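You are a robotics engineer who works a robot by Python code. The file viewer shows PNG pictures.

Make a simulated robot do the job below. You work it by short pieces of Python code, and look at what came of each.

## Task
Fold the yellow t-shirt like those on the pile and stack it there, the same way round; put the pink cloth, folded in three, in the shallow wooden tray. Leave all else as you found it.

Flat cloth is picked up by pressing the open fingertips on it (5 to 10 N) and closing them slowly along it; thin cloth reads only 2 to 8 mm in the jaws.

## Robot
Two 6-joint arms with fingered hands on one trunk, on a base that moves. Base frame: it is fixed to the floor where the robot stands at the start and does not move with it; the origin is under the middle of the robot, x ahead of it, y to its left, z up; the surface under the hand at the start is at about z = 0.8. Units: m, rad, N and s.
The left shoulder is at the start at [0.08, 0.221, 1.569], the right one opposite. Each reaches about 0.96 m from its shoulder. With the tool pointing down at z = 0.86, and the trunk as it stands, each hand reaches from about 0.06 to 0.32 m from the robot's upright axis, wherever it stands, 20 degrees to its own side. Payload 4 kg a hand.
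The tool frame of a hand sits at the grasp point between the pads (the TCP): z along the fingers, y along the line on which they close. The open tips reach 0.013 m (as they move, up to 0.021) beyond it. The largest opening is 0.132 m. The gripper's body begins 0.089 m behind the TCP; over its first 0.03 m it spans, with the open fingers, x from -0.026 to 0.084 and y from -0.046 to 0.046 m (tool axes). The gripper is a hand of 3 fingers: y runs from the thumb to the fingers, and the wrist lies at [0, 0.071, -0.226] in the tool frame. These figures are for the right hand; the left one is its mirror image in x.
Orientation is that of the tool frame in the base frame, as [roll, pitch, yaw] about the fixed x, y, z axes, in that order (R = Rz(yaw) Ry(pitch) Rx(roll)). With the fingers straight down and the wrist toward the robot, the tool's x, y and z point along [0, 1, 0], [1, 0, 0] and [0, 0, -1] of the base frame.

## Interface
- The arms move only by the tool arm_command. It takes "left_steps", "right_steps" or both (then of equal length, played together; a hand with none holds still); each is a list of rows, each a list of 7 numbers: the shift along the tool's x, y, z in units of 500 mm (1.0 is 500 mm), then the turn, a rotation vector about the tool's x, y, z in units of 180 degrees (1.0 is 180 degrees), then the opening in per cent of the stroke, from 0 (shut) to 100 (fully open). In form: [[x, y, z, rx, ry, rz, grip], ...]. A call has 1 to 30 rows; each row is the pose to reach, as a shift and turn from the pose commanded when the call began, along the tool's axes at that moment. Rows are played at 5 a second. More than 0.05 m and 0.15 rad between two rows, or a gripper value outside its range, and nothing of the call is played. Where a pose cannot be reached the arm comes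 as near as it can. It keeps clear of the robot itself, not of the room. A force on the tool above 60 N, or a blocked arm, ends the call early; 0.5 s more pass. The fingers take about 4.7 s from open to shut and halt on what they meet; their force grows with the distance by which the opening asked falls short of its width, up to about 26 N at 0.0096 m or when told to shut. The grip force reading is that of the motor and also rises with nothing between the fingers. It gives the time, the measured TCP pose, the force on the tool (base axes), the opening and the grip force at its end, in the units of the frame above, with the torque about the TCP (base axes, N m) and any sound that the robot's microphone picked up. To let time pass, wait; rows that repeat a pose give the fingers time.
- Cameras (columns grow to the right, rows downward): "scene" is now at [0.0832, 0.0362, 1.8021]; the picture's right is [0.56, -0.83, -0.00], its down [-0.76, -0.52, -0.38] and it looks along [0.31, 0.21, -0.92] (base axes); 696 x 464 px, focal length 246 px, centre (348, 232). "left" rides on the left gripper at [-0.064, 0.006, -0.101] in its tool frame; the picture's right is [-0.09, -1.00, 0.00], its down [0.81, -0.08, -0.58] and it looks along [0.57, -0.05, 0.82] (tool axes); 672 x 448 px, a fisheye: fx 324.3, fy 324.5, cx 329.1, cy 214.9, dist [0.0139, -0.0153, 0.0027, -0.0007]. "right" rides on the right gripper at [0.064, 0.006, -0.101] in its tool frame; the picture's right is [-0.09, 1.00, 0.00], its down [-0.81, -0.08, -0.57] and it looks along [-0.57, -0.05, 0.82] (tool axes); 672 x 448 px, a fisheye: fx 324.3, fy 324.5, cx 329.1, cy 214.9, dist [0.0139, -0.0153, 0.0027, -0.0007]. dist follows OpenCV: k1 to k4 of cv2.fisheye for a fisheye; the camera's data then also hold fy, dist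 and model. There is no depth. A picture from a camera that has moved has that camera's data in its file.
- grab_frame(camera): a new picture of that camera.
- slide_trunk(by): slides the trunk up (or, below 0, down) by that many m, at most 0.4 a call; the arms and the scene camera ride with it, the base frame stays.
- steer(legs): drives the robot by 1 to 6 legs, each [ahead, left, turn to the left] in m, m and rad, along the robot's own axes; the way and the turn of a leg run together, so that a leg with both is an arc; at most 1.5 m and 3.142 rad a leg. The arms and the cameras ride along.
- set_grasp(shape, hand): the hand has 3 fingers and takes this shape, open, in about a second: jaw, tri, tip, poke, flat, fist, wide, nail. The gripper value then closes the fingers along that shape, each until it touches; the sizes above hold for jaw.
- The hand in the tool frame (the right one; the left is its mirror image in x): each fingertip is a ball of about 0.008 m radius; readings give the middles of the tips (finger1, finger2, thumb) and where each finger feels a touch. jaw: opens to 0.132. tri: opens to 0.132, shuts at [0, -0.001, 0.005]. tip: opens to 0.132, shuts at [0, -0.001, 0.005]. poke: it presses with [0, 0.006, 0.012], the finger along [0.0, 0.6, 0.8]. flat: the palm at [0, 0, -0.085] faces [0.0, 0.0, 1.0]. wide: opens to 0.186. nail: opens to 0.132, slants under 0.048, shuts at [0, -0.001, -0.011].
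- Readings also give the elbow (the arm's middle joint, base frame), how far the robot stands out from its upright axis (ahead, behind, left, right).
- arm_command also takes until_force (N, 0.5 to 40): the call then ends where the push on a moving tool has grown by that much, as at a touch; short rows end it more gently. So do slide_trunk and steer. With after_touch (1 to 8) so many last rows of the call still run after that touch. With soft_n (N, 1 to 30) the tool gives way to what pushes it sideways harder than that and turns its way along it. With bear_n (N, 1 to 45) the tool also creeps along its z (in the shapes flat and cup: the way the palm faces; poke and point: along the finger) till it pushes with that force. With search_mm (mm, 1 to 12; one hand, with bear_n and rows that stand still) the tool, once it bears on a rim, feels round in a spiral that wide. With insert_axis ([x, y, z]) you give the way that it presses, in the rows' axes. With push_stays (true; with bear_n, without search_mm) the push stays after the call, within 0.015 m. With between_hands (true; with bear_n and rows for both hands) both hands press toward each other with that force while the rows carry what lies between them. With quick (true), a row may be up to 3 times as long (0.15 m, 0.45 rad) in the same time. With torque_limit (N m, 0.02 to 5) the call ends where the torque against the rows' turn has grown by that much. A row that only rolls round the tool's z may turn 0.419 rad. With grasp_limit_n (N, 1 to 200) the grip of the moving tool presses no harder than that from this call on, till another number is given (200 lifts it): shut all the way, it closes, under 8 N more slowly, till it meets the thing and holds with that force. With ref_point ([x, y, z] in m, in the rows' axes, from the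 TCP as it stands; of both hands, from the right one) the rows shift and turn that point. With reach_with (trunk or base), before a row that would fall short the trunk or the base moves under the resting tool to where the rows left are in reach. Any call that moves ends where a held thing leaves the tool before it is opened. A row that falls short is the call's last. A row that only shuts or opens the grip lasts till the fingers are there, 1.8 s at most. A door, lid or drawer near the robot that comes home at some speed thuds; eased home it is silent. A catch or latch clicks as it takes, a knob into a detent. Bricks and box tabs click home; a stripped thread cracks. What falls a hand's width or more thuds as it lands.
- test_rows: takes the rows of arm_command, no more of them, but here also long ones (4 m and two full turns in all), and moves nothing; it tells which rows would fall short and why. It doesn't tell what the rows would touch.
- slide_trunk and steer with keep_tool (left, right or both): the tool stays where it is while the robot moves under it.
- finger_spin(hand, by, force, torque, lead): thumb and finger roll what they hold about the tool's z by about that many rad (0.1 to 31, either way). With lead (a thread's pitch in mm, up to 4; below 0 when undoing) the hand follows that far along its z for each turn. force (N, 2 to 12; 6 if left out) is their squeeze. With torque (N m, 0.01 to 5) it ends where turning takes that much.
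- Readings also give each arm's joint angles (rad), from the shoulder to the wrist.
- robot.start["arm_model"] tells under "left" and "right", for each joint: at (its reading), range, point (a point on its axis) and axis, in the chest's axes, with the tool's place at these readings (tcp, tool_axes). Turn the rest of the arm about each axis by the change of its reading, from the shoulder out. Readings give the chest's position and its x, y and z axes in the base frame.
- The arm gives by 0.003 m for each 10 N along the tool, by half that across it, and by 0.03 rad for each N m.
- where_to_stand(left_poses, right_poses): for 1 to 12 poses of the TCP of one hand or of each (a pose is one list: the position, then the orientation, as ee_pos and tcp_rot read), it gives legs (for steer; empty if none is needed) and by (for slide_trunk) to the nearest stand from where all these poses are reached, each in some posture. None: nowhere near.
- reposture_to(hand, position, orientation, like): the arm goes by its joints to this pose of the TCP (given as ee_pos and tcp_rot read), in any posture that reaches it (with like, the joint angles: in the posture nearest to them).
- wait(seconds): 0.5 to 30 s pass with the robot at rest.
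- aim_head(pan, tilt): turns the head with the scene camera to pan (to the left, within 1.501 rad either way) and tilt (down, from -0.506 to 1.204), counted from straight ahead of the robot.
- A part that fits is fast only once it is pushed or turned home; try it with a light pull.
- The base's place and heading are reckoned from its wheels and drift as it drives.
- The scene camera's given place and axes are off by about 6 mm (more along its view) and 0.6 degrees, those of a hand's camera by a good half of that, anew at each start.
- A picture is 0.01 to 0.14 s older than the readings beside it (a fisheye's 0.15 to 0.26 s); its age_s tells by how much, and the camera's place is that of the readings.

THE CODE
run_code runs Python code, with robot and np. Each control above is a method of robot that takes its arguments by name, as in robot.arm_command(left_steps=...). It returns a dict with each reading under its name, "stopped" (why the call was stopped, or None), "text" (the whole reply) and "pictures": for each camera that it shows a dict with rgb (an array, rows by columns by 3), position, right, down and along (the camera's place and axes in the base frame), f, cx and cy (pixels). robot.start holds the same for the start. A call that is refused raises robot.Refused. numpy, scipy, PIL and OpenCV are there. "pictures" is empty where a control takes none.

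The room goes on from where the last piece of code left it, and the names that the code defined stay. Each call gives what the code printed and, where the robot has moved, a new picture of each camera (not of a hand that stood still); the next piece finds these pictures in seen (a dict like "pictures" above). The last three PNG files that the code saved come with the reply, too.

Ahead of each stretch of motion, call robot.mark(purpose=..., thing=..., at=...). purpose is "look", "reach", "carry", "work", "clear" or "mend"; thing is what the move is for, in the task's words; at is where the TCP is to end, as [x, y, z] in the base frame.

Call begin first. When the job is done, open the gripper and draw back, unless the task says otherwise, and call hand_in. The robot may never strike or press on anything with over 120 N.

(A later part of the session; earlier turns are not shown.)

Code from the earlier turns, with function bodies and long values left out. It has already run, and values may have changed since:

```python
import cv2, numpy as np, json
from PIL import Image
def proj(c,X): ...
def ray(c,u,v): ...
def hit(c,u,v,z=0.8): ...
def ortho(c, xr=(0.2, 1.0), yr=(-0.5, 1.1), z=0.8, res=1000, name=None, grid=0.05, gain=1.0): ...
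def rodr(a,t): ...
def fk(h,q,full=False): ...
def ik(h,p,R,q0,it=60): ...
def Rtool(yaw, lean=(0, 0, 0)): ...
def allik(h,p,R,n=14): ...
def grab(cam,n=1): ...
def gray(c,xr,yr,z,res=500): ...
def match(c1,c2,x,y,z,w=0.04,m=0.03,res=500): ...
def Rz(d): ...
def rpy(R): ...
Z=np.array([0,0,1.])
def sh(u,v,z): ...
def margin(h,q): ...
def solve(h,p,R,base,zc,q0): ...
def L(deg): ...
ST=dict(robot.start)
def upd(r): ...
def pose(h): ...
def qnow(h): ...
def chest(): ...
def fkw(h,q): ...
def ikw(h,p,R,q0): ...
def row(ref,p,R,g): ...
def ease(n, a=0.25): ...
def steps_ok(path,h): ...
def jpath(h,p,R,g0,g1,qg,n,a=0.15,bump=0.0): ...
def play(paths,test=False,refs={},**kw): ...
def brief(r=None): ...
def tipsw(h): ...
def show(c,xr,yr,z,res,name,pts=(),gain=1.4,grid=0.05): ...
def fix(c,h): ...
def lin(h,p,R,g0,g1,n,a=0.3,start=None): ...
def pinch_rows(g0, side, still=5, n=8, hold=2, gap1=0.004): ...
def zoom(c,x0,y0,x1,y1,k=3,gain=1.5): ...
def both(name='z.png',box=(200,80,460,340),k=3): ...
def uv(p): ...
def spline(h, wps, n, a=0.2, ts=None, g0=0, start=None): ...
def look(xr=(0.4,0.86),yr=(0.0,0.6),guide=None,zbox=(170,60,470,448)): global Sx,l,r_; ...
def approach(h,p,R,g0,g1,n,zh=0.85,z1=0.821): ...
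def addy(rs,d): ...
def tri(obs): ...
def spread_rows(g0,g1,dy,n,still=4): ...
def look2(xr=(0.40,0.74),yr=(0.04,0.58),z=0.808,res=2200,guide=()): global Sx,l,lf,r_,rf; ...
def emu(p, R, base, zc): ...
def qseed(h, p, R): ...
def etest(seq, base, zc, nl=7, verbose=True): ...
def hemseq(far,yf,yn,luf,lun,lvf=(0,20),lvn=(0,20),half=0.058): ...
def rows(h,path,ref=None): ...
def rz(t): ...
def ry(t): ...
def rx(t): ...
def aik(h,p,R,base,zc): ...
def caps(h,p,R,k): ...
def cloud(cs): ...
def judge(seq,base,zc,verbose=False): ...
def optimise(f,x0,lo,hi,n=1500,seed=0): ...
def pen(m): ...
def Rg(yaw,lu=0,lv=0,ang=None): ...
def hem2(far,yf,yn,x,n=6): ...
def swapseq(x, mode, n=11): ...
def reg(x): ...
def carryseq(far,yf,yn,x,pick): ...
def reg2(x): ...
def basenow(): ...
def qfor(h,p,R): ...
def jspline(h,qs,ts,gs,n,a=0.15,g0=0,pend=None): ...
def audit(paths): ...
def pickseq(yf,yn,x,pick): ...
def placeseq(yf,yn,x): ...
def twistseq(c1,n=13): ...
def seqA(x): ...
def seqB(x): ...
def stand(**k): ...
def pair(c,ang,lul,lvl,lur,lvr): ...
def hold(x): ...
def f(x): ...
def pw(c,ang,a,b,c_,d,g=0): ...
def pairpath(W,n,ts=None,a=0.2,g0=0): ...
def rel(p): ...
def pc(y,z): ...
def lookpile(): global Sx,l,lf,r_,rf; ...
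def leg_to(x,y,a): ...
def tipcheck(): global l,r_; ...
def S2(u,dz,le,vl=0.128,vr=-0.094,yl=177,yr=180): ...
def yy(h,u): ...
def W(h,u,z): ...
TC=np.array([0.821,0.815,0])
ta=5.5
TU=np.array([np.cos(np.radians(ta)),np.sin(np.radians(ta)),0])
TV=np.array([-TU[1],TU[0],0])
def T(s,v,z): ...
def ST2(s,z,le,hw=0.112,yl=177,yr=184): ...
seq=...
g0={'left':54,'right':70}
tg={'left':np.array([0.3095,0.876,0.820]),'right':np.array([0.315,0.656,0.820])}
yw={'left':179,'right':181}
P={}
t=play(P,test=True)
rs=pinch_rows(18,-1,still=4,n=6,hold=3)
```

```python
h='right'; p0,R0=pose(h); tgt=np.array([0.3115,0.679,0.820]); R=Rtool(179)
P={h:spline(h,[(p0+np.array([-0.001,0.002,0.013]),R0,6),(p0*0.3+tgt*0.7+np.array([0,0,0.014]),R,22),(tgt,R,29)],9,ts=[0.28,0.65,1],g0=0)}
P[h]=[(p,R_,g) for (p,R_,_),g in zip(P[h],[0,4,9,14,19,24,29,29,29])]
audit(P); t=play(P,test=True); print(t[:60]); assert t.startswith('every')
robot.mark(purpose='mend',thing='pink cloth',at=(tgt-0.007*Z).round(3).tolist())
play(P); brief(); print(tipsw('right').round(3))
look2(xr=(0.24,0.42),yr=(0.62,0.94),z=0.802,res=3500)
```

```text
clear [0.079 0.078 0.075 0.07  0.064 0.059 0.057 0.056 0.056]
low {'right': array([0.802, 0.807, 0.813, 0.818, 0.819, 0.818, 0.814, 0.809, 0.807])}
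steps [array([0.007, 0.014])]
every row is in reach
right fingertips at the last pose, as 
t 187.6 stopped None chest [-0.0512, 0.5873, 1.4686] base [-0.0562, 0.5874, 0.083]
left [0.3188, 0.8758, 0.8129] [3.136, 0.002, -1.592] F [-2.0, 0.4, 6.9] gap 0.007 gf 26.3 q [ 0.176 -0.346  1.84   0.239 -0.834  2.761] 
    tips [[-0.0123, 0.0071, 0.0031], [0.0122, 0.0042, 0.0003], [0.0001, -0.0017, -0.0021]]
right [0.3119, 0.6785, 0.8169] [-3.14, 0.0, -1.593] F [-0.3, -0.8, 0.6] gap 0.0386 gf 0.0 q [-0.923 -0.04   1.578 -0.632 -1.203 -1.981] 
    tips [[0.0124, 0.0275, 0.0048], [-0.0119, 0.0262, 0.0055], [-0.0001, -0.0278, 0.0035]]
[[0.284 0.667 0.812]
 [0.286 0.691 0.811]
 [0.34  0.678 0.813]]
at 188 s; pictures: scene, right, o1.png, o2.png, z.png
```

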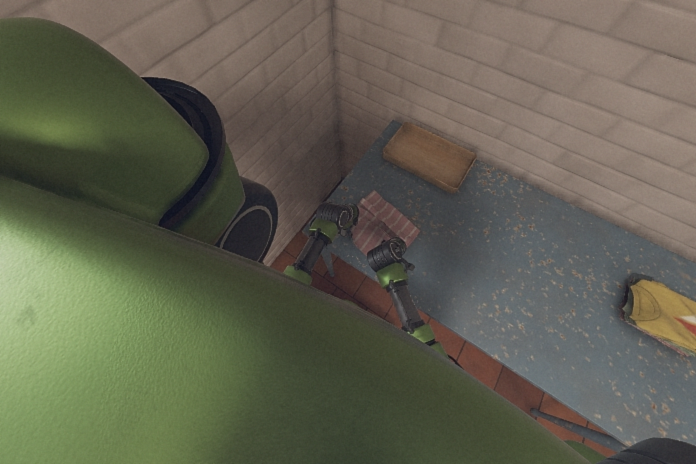

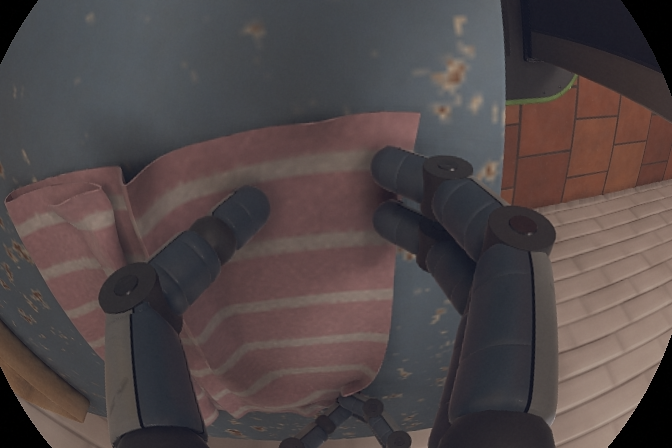

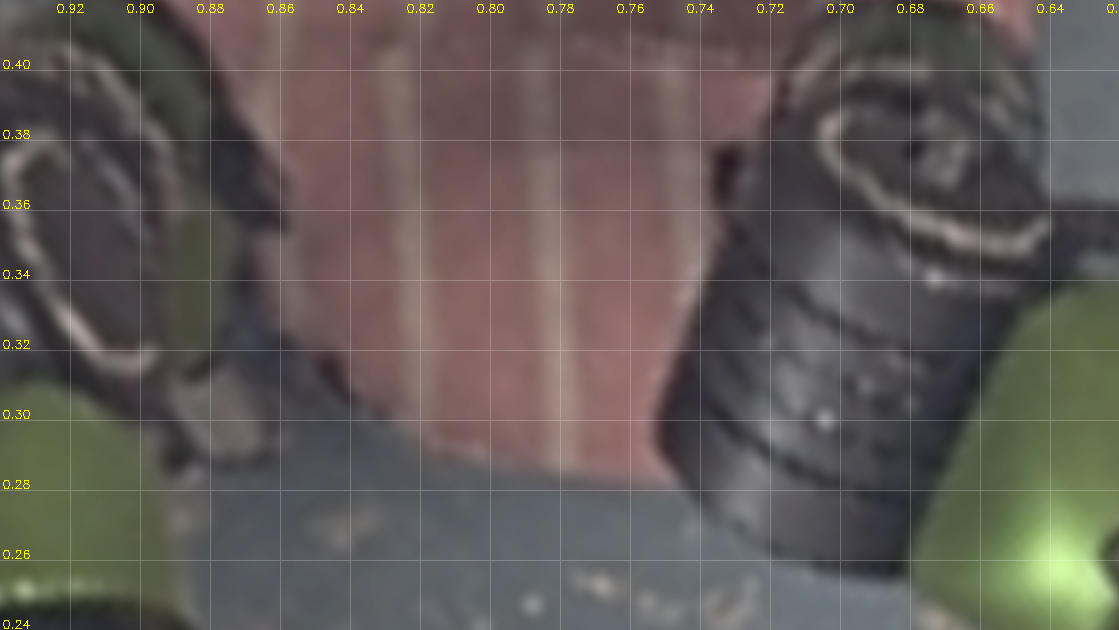

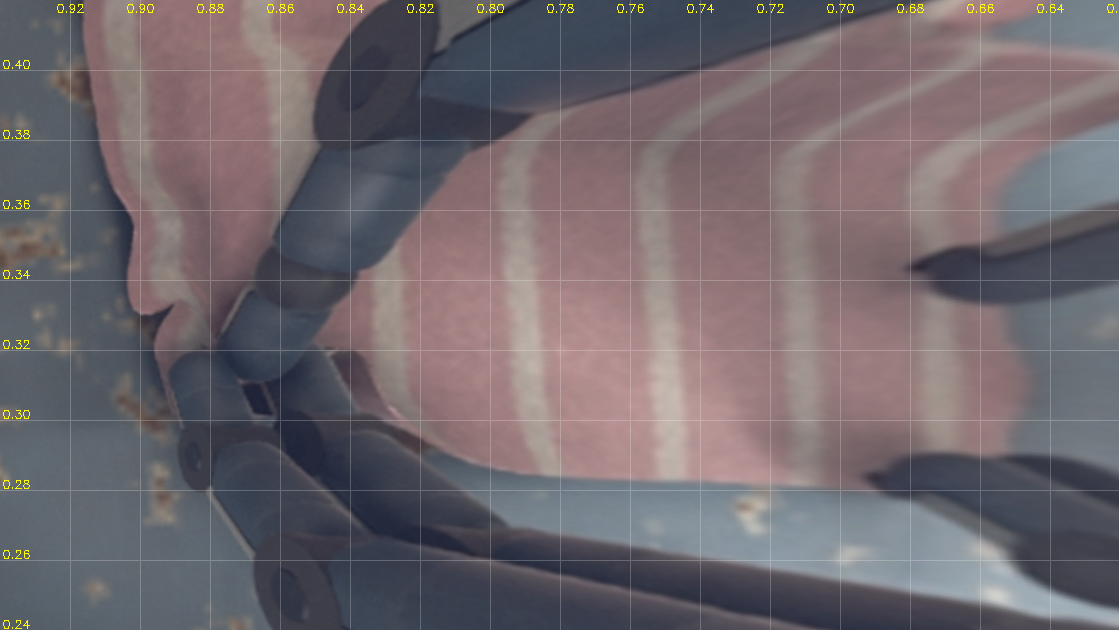

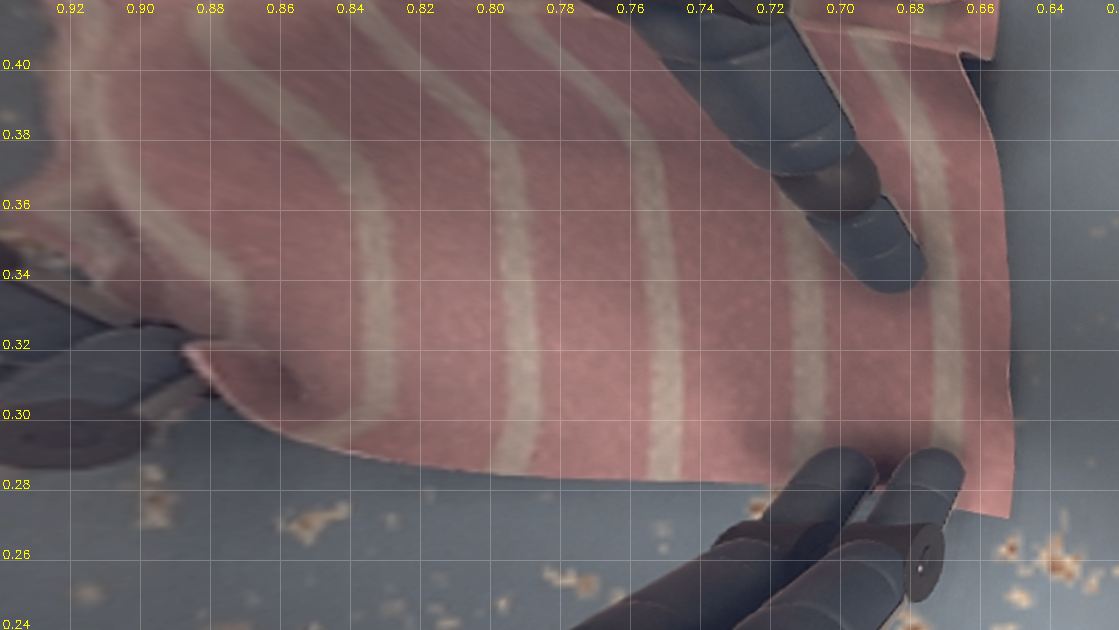

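```python
rs=pinch_rows(29,0,still=4,n=9,hold=3)
robot.mark(purpose='reach',thing='pink cloth',at=[0.312,0.679,0.813])
r=upd(robot.arm_command(right_steps=rs,bear_n=8)); brief()
look2(xr=(0.24,0.42),yr=(0.62,0.94),z=0.802,res=3500)
```

```text
t 192.8 stopped None chest [-0.0516, 0.5872, 1.4686] base [-0.0562, 0.5874, 0.083]
left [0.3187, 0.8758, 0.8129] [3.138, 0.002, -1.592] F [-1.8, 0.6, 7.0] gap 0.007 gf 25.5 q [ 0.178 -0.346  1.84   0.239 -0.833  2.761] 
    tips [[-0.0123, 0.0071, 0.0031], [0.0122, 0.0042, 0.0003], [0.0001, -0.0017, -0.0021]]
right [0.3124, 0.6799, 0.8122] [-3.14, -0.002, -1.593] F [0.4, -0.3, 8.1] gap 0.0086 gf 25.8 q [-0.925 -0.033  1.555 -0.637 -1.192 -1.972] 
    tips [[0.0119, 0.0052, 0.0016], [-0.0125, 0.004, 0.0018], [-0.0002, -0.0056, -0.0013]]
at 193 s; pictures: scene, right, o1.png, o2.png, z.png
```

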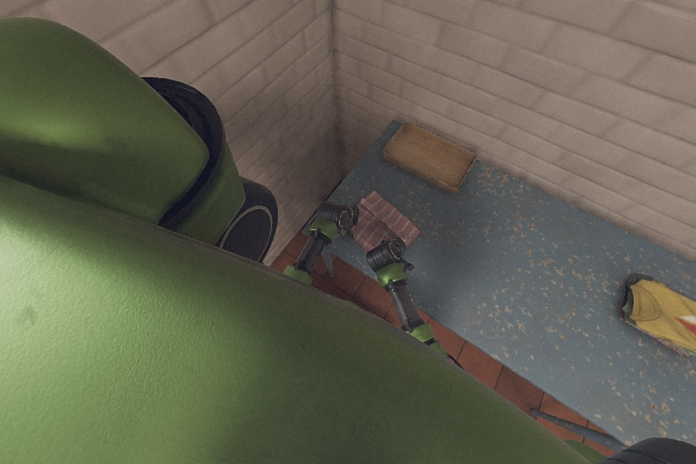

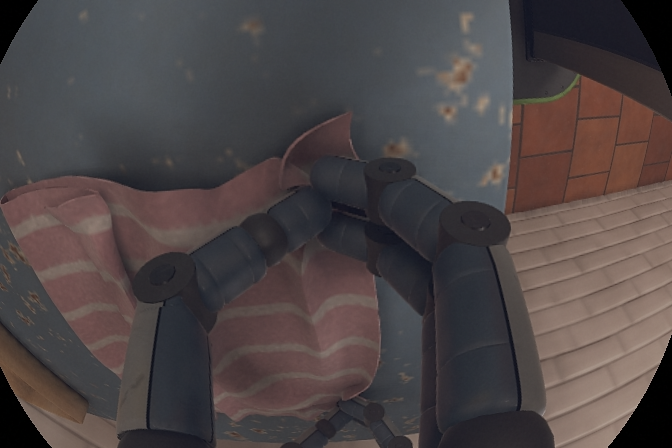

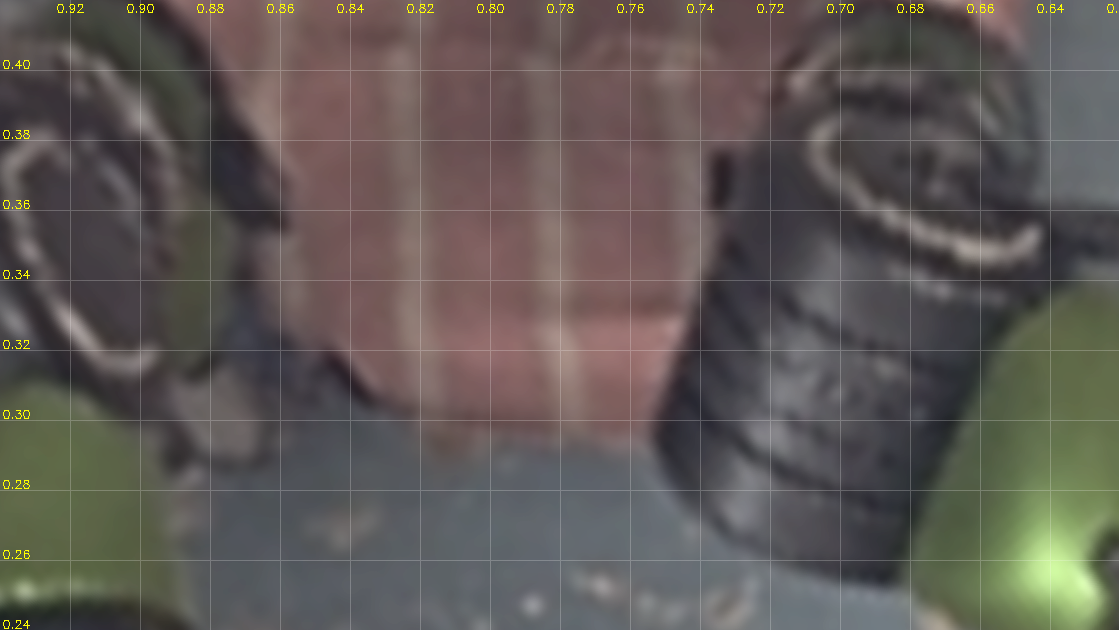

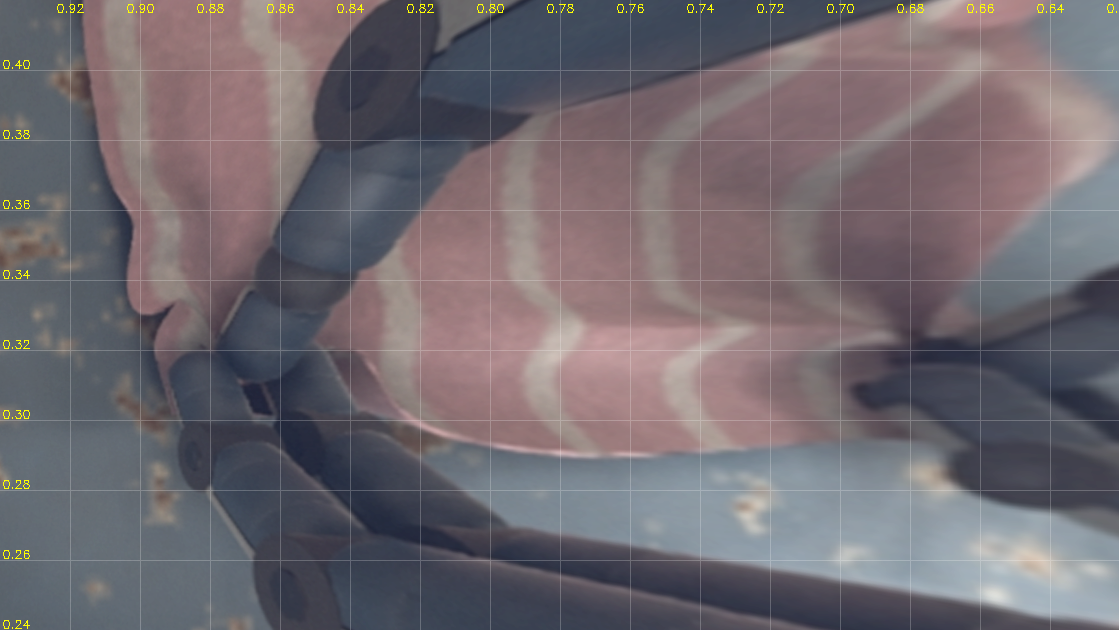

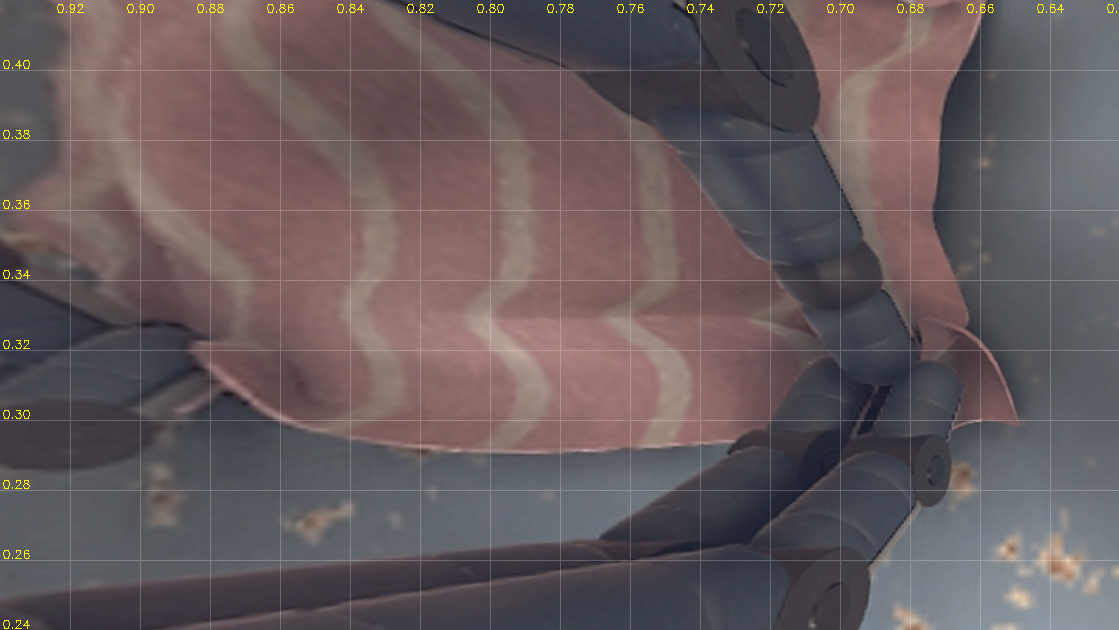

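```python
hw=0.104; yw={'left':178,'right':184}; sg={'left':1,'right':-1}
wp=[(0.335,0.781,0.875,-2,0.100,0.0,1),(0.41,0.795,1.0,-14,0.102,0.003,3),(0.50,0.812,1.14,-32,hw,0.006,5),(0.58,0.825,1.255,-45,hw,0.008,5.5)]
P={}
for h in sg:
    ws=[]
    for x,y,z,le,w,dz,an in wp:
        a=np.radians(an); ws.append((np.array([x-sg[h]*w*np.sin(a),y+sg[h]*w*np.cos(a),z+sg[h]*dz]),Rtool(yw[h],TV*le),0))
    P[h]=spline(h,ws,22,a=0.25,ts=[0.15,0.43,0.73,1])
audit(P); t=play(P,test=True); print(t[:260]); assert t.startswith('every')
robot.mark(purpose='carry',thing='pink cloth',at=[0.58,0.825,1.255])
play(P); brief()
l=grab('left',2); r_=grab('right',2); Sx=grab('scene',4); lf,rf=fix(l,'left'),fix(r_,'right')
Image.fromarray(Sx['rgb']).crop((250,40,550,300)).resize((1200,1040),Image.BICUBIC).point(lambda v:min(255,v*1.5)).save('o1.png')
```

```text
clear [0.056 0.056 0.057 0.059 0.062 0.062 0.062 0.062 0.062 0.062 0.062 0.063 0.063 0.064 0.064 0.064 0.064 0.064 0.063 0.063 0.063 0.063]
low {'left': array([0.802, 0.809, 0.82 , 0.836, 0.856, 0.882, 0.908, 0.936, 0.964, 0.992, 1.021, 1.027, 1.027, 1.028, 1.03 , 1.034, 1.039, 1.044, 1.048, 1.052, 1.054, 1.054]), 'right': array([0.801, 0.808, 0.82 , 0.836, 0.857, 0.881, 0.907, 0.933, 0.959, 0.986, 1.014, 1.04 , 1.043, 1.048, 1.053, 1.059, 1.066, 1.072, 1.078, 1.081, 1.084, 1.085])}
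steps [array([0.034, 0.063]), array([0.034, 0.063])]
every row is in reach
left fingertips at the last pose, as now bent (base frame): [[0.568, 0.943, 1.253], [0.569, 0.918, 1.255], [0.571, 0.93, 1.262]]
right fingertips at the last pose, as now bent (base frame): [[0.589, 0.709, 1.238], [0.588, 0.733, 1.239], [
t 198.3 stopped None chest [-0.0483, 0.5886, 1.4685] base [-0.0562, 0.5874, 0.083]
left [0.5711, 0.9299, 1.2594] [-2.359, 0.088, -1.571] F [-1.3, 0.4, 1.3] gap 0.0062 gf 26.0 q [ 0.211  0.26   2.255  0.326 -1.059  2.862] 
    tips [[-0.0123, 0.0071, 0.0031], [0.0124, 0.0026, 0.0011], [0.0, -0.0004, -0.002]]
right [0.5911, 0.7211, 1.2434] [-2.363, 0.016, -1.494] F [-2.1, -0.2, -1.2] gap 0.0031 gf 25.9 q [-0.696  0.443  1.892 -0.824 -1.061 -2.564] 
    tips [[0.0127, 0.0017, 0.0021], [-0.0116, 0.002, 0.0022], [0.0, -0.0008, -0.0019]]
at 199 s; pictures: scene, right, left, o1.png
```

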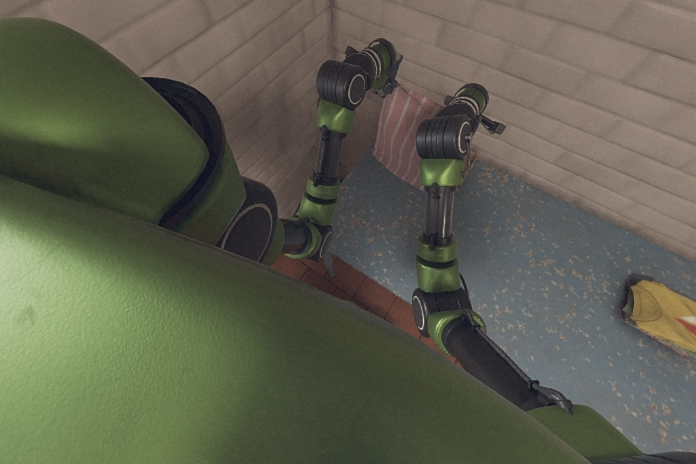

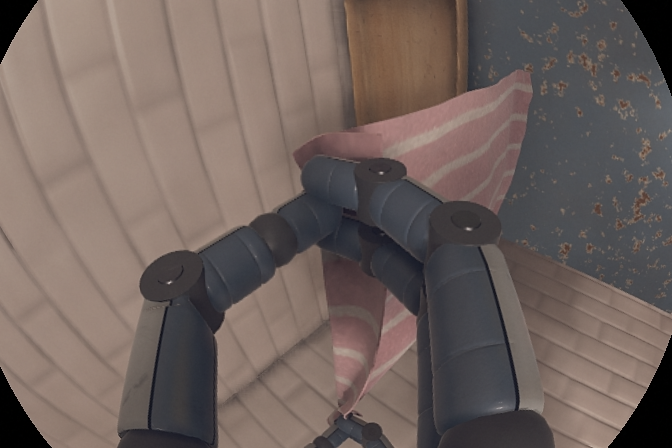

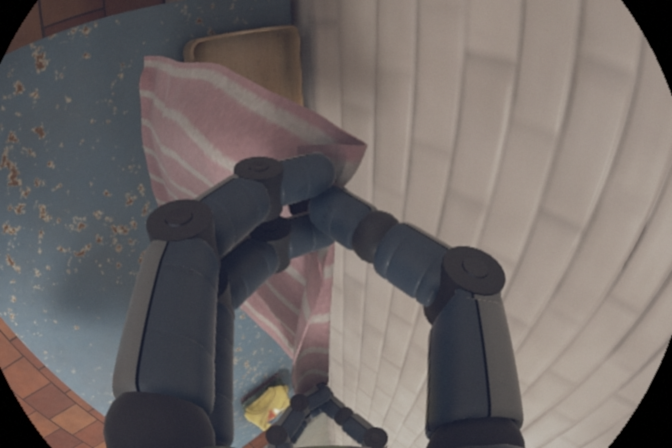

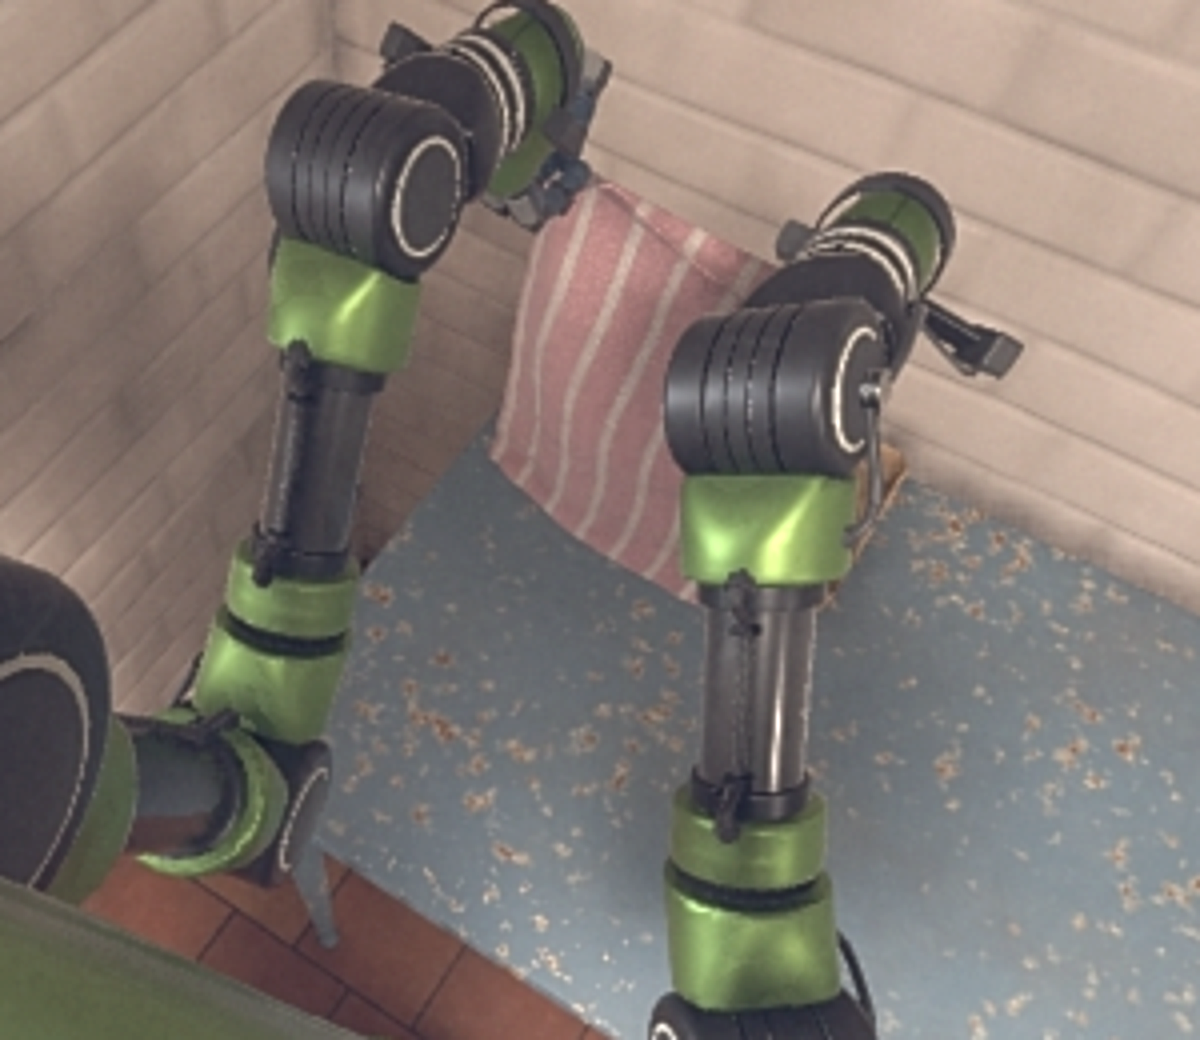

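```python
l=grab('left',3); r_=grab('right',3); Sx=grab('scene',6); lf,rf=fix(l,'left'),fix(r_,'right')
Image.fromarray(l['rgb']).crop((110,20,410,260)).resize((1200,960),Image.BICUBIC).point(lambda v:min(255,v*1.5)).save('o1.png')
Image.fromarray(r_['rgb']).crop((270,40,570,280)).resize((1200,960),Image.BICUBIC).point(lambda v:min(255,v*1.4)).save('o2.png')
print(tri([(lf,144,57),(Sx,373,154.5)]))
for z in (0.86,0.88,0.90): print(z,hit(lf,144,57,z).round(3),hit(rf,530,71,z).round(3),hit(Sx,373,154.5,z).round(3),hit(Sx,423.5,190.5,z).round(3))
```

```text
(array([0.607, 0.976, 0.899]), [[3.1, 2.5], [-1.3, 0.2]])
0.86 [0.613 0.979 0.86 ] [0.601 0.728 0.86 ] [0.64  0.989 0.86 ] [0.624 0.727 0.86 ]
0.88 [0.608 0.979 0.88 ] [0.597 0.724 0.88 ] [0.625 0.98  0.88 ] [0.61  0.724 0.88 ]
0.9 [0.603 0.98  0.9  ] [0.593 0.721 0.9  ] [0.611 0.972 0.9  ] [0.596 0.722 0.9  ]
at 199 s; pictures: o1.png, o2.png
```

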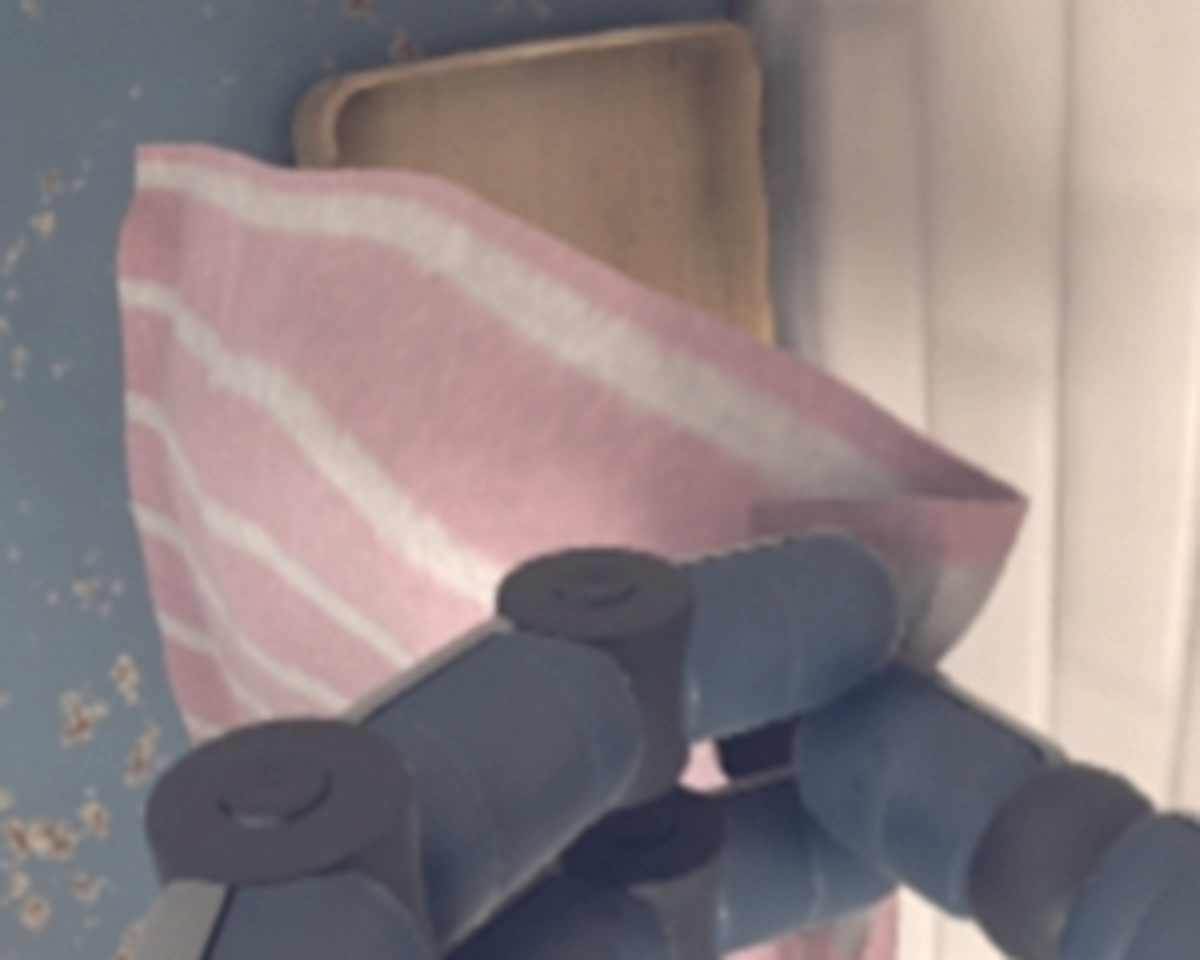

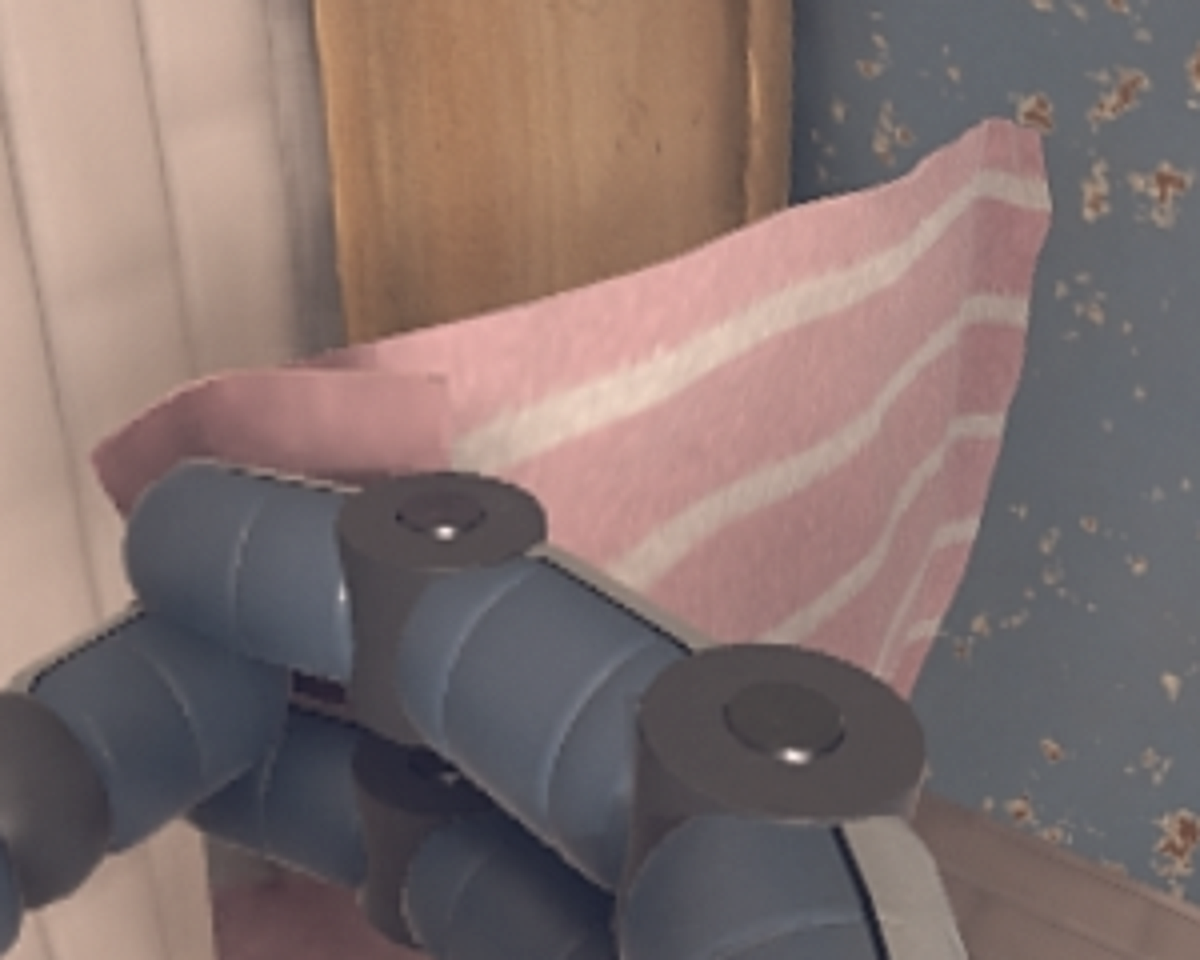

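```python
def tray_pts(z,hs=0.097,hv=0.171): return [T(s,v,z) for s in np.linspace(-hs,hs,9) for v in (-hv,hv)]+[T(s,v,z) for s in (-hs,hs) for v in np.linspace(-hv,hv,15)]
a=show(lf,(0.66,1.02),(0.56,1.12),0.838,1600,None,tray_pts(0.838),grid=0.02); b_=show(rf,(0.66,1.02),(0.56,1.12),0.838,1600,None,tray_pts(0.838),grid=0.02)
Image.fromarray(np.vstack([a,b_])).save('o1.png')
a=show(lf,(0.66,1.02),(0.56,1.12),0.80,1600,None,tray_pts(0.80),grid=0.02); b_=show(rf,(0.66,1.02),(0.56,1.12),0.80,1600,None,tray_pts(0.80),grid=0.02)
Image.fromarray(np.vstack([a,b_])).save('o2.png')
Image.fromarray(Sx['rgb']).crop((355,70,455,200)).resize((1000,1300),Image.BICUBIC).point(lambda v:min(255,v*1.6)).save('z.png')
```

```text
at 199 s; pictures: o1.png, o2.png, z.png
```

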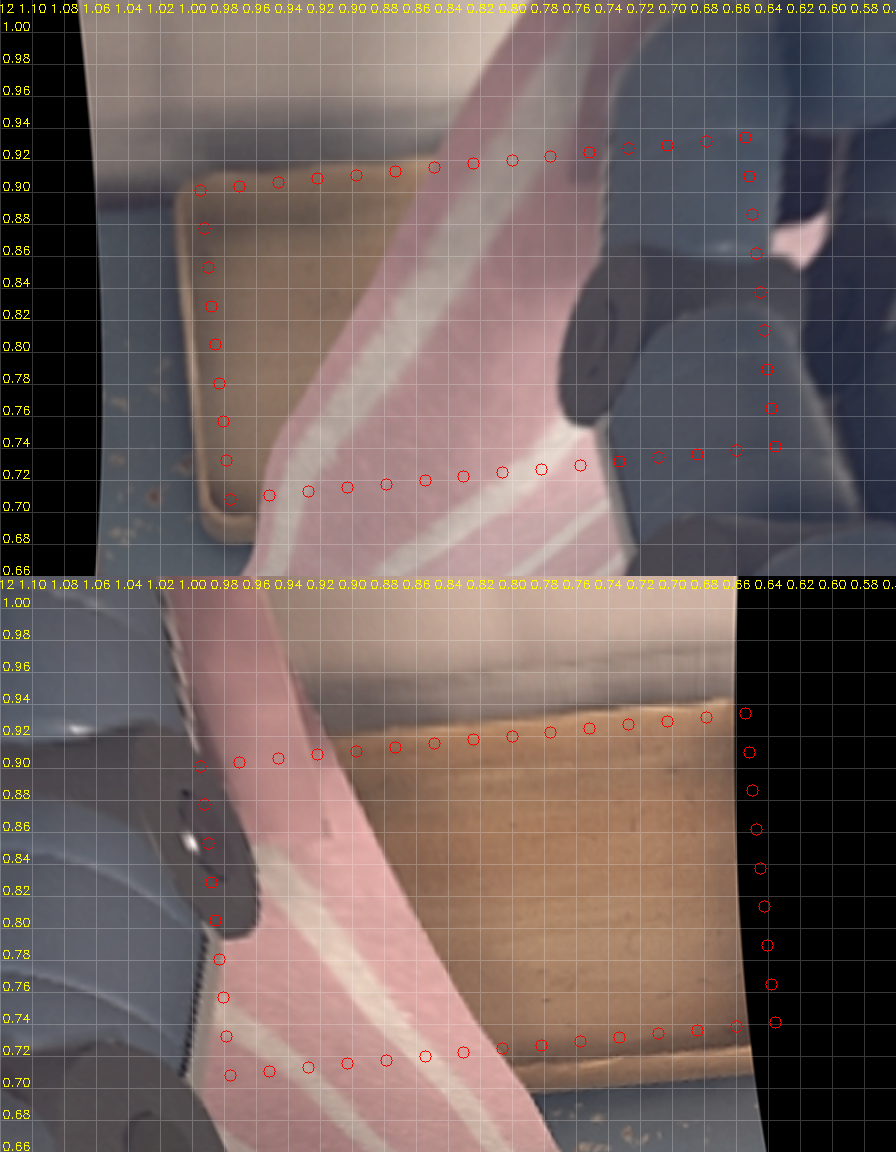

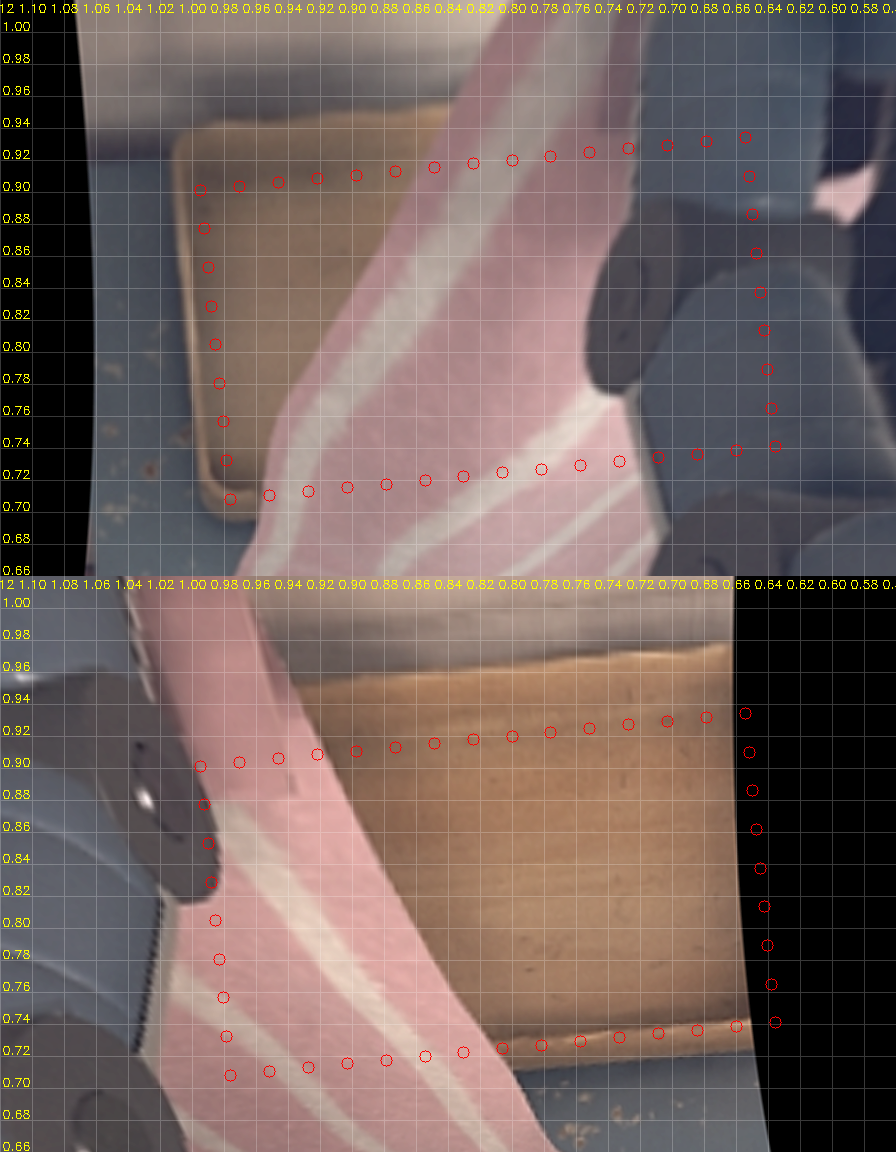

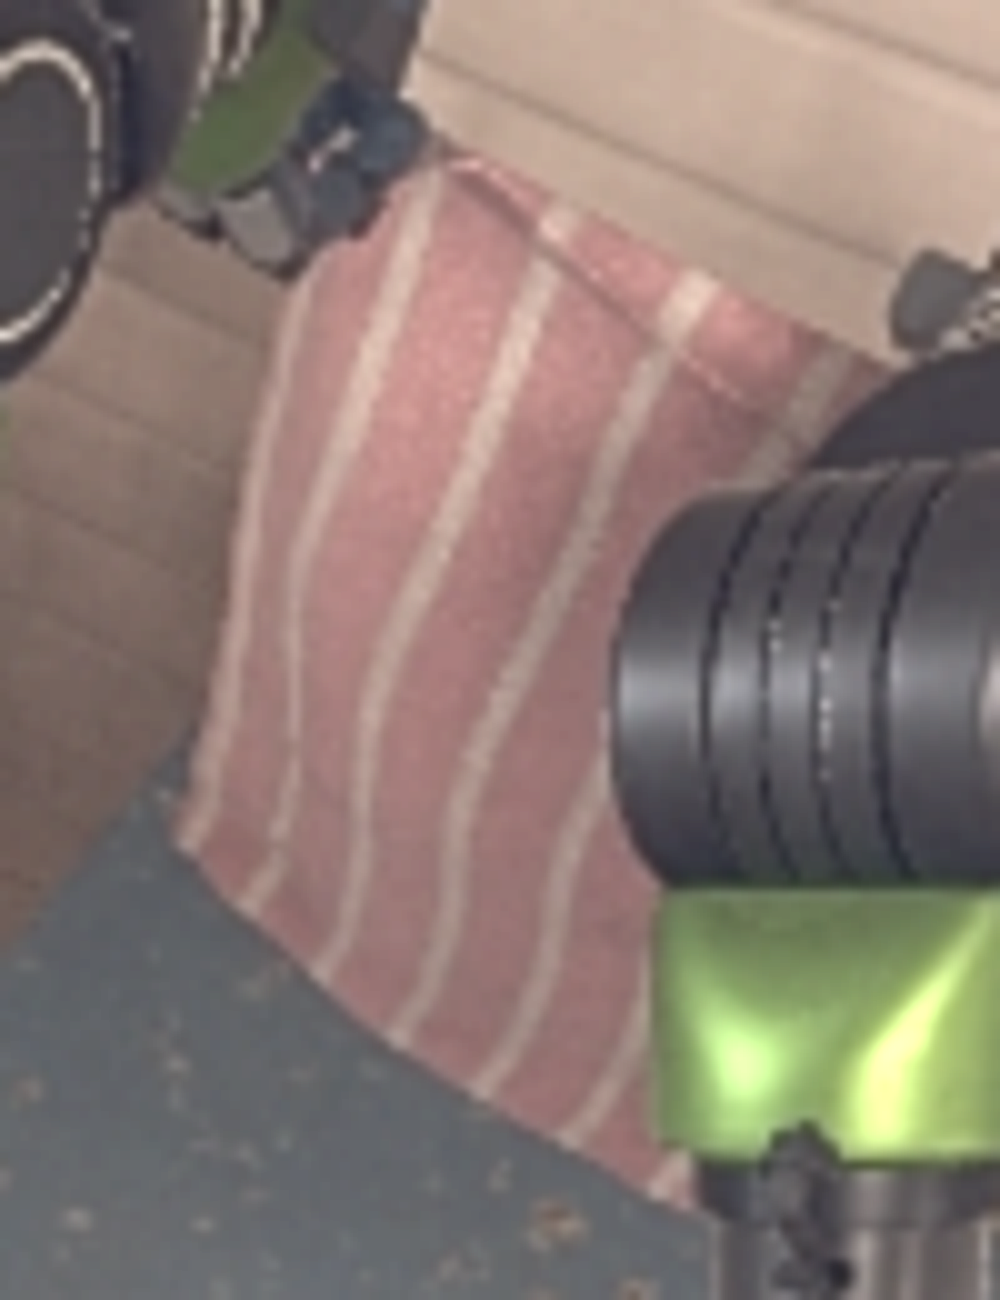

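```python
sc={1:(187,852),2:(243,912),3:(320,975),4:(398,1040),5:(483,1092),6:(565,1140),7:(655,1197)}
lc={1:(137,178),2:(122,293),3:(128,403),4:(135,513),5:(160,625),6:(190,725)}
rc={7:(1048,198),6:(1027,314),5:(1003,424),4:(978,527),3:(940,625)}
for k in range(1,8):
    ob=[(Sx,355+sc[k][0]/10-0.5,70+sc[k][1]/10-0.5)]
    if k in lc: ob.append((lf,110+lc[k][0]/4-0.5,20+lc[k][1]/4-0.5))
    if k in rc: ob.append((rf,270+rc[k][0]/4-0.5,40+rc[k][1]/4-0.5))
    X,e=tri(ob); print(k,X.round(3),e, tri(ob[1:])[0].round(3) if len(ob)==3 else '')
```

```text
1 [0.602 0.969 0.908] [[-0.8, 0.2], [1.8, 1.4]] 
2 [0.593 0.934 0.908] [[-0.7, 0.2], [1.7, 1.1]] 
3 [0.589 0.896 0.904] [[-1.3, 0.0], [0.9, 2.3], [-1.1, -1.2]] [0.588 0.899 0.901]
4 [0.587 0.857 0.898] [[-1.5, 0.0], [1.5, 2.3], [-1.0, -1.4]] [0.586 0.86  0.895]
5 [0.587 0.817 0.9  ] [[-1.3, -0.0], [1.4, 1.8], [-0.6, -1.6]] [0.586 0.819 0.898]
6 [0.588 0.778 0.902] [[-1.0, 0.1], [0.5, 1.3], [-1.1, -1.3]] [0.587 0.78  0.901]
7 [0.585 0.737 0.911] [[-0.5, -0.6], [0.9, -2.0]]
at 199 s; pictures: none, as the robot has not moved
```

```python
b=ST['robot x, y, heading']; lg=leg_to(0.21,0.582,np.degrees(b[2])); print(lg)
robot.mark(purpose='carry',thing='pink cloth',at=[0.847,0.82,1.25])
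upd(robot.steer(legs=[lg])); brief()
def sv(p): d=np.asarray(p)-TC; return np.array([d@TU,d@TV,p[2]]).round(3)
print(sv(pose('left')[0]),sv(pose('right')[0]))
def look3(z=0.808,zr=0.838):
    global l,r_,Sx,lf,rf
    l=grab('left',2); r_=grab('right',2); Sx=grab('scene',5); lf,rf=fix(l,'left'),fix(r_,'right')
    g=tray_pts(z)+[T(s,v,z) for s in (-0.068,0.062) for v in np.linspace(-0.134,0.134,8)]
    for c,n in ((Sx,'o1.png'),(lf,'o2.png'),(rf,'z.png')): show(c,(0.68,0.98),(0.60,1.04),z,2400,n,g,grid=0.02)
look3()
```

```text
[0.26483591480208707, -0.027450650829109254, 0.0]
t 201.5 stopped None chest [0.2197, 0.5817, 1.4685] base [0.2104, 0.5818, 0.077]
left [0.8353, 0.9237, 1.2586] [-2.363, 0.088, -1.569] F [-1.2, 0.4, 1.3] gap 0.0062 gf 25.7 q [ 0.213  0.257  2.265  0.328 -1.065  2.864] 
    tips [[-0.0123, 0.0071, 0.0031], [0.0124, 0.0026, 0.0011], [0.0, -0.0004, -0.002]]
right [0.8549, 0.7144, 1.2423] [-2.361, 0.016, -1.49] F [-1.4, -0.2, -1.3] gap 0.0031 gf 26.0 q [-0.7    0.436  1.904 -0.827 -1.063 -2.566] 
    tips [[0.0127, 0.0017, 0.0021], [-0.0116, 0.002, 0.0022], [0.0, -0.0008, -0.0019]]
[0.025 0.107 1.259] [ 0.024 -0.103  1.242]
at 204 s; pictures: scene, right, left, o1.png, o2.png, z.png
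```

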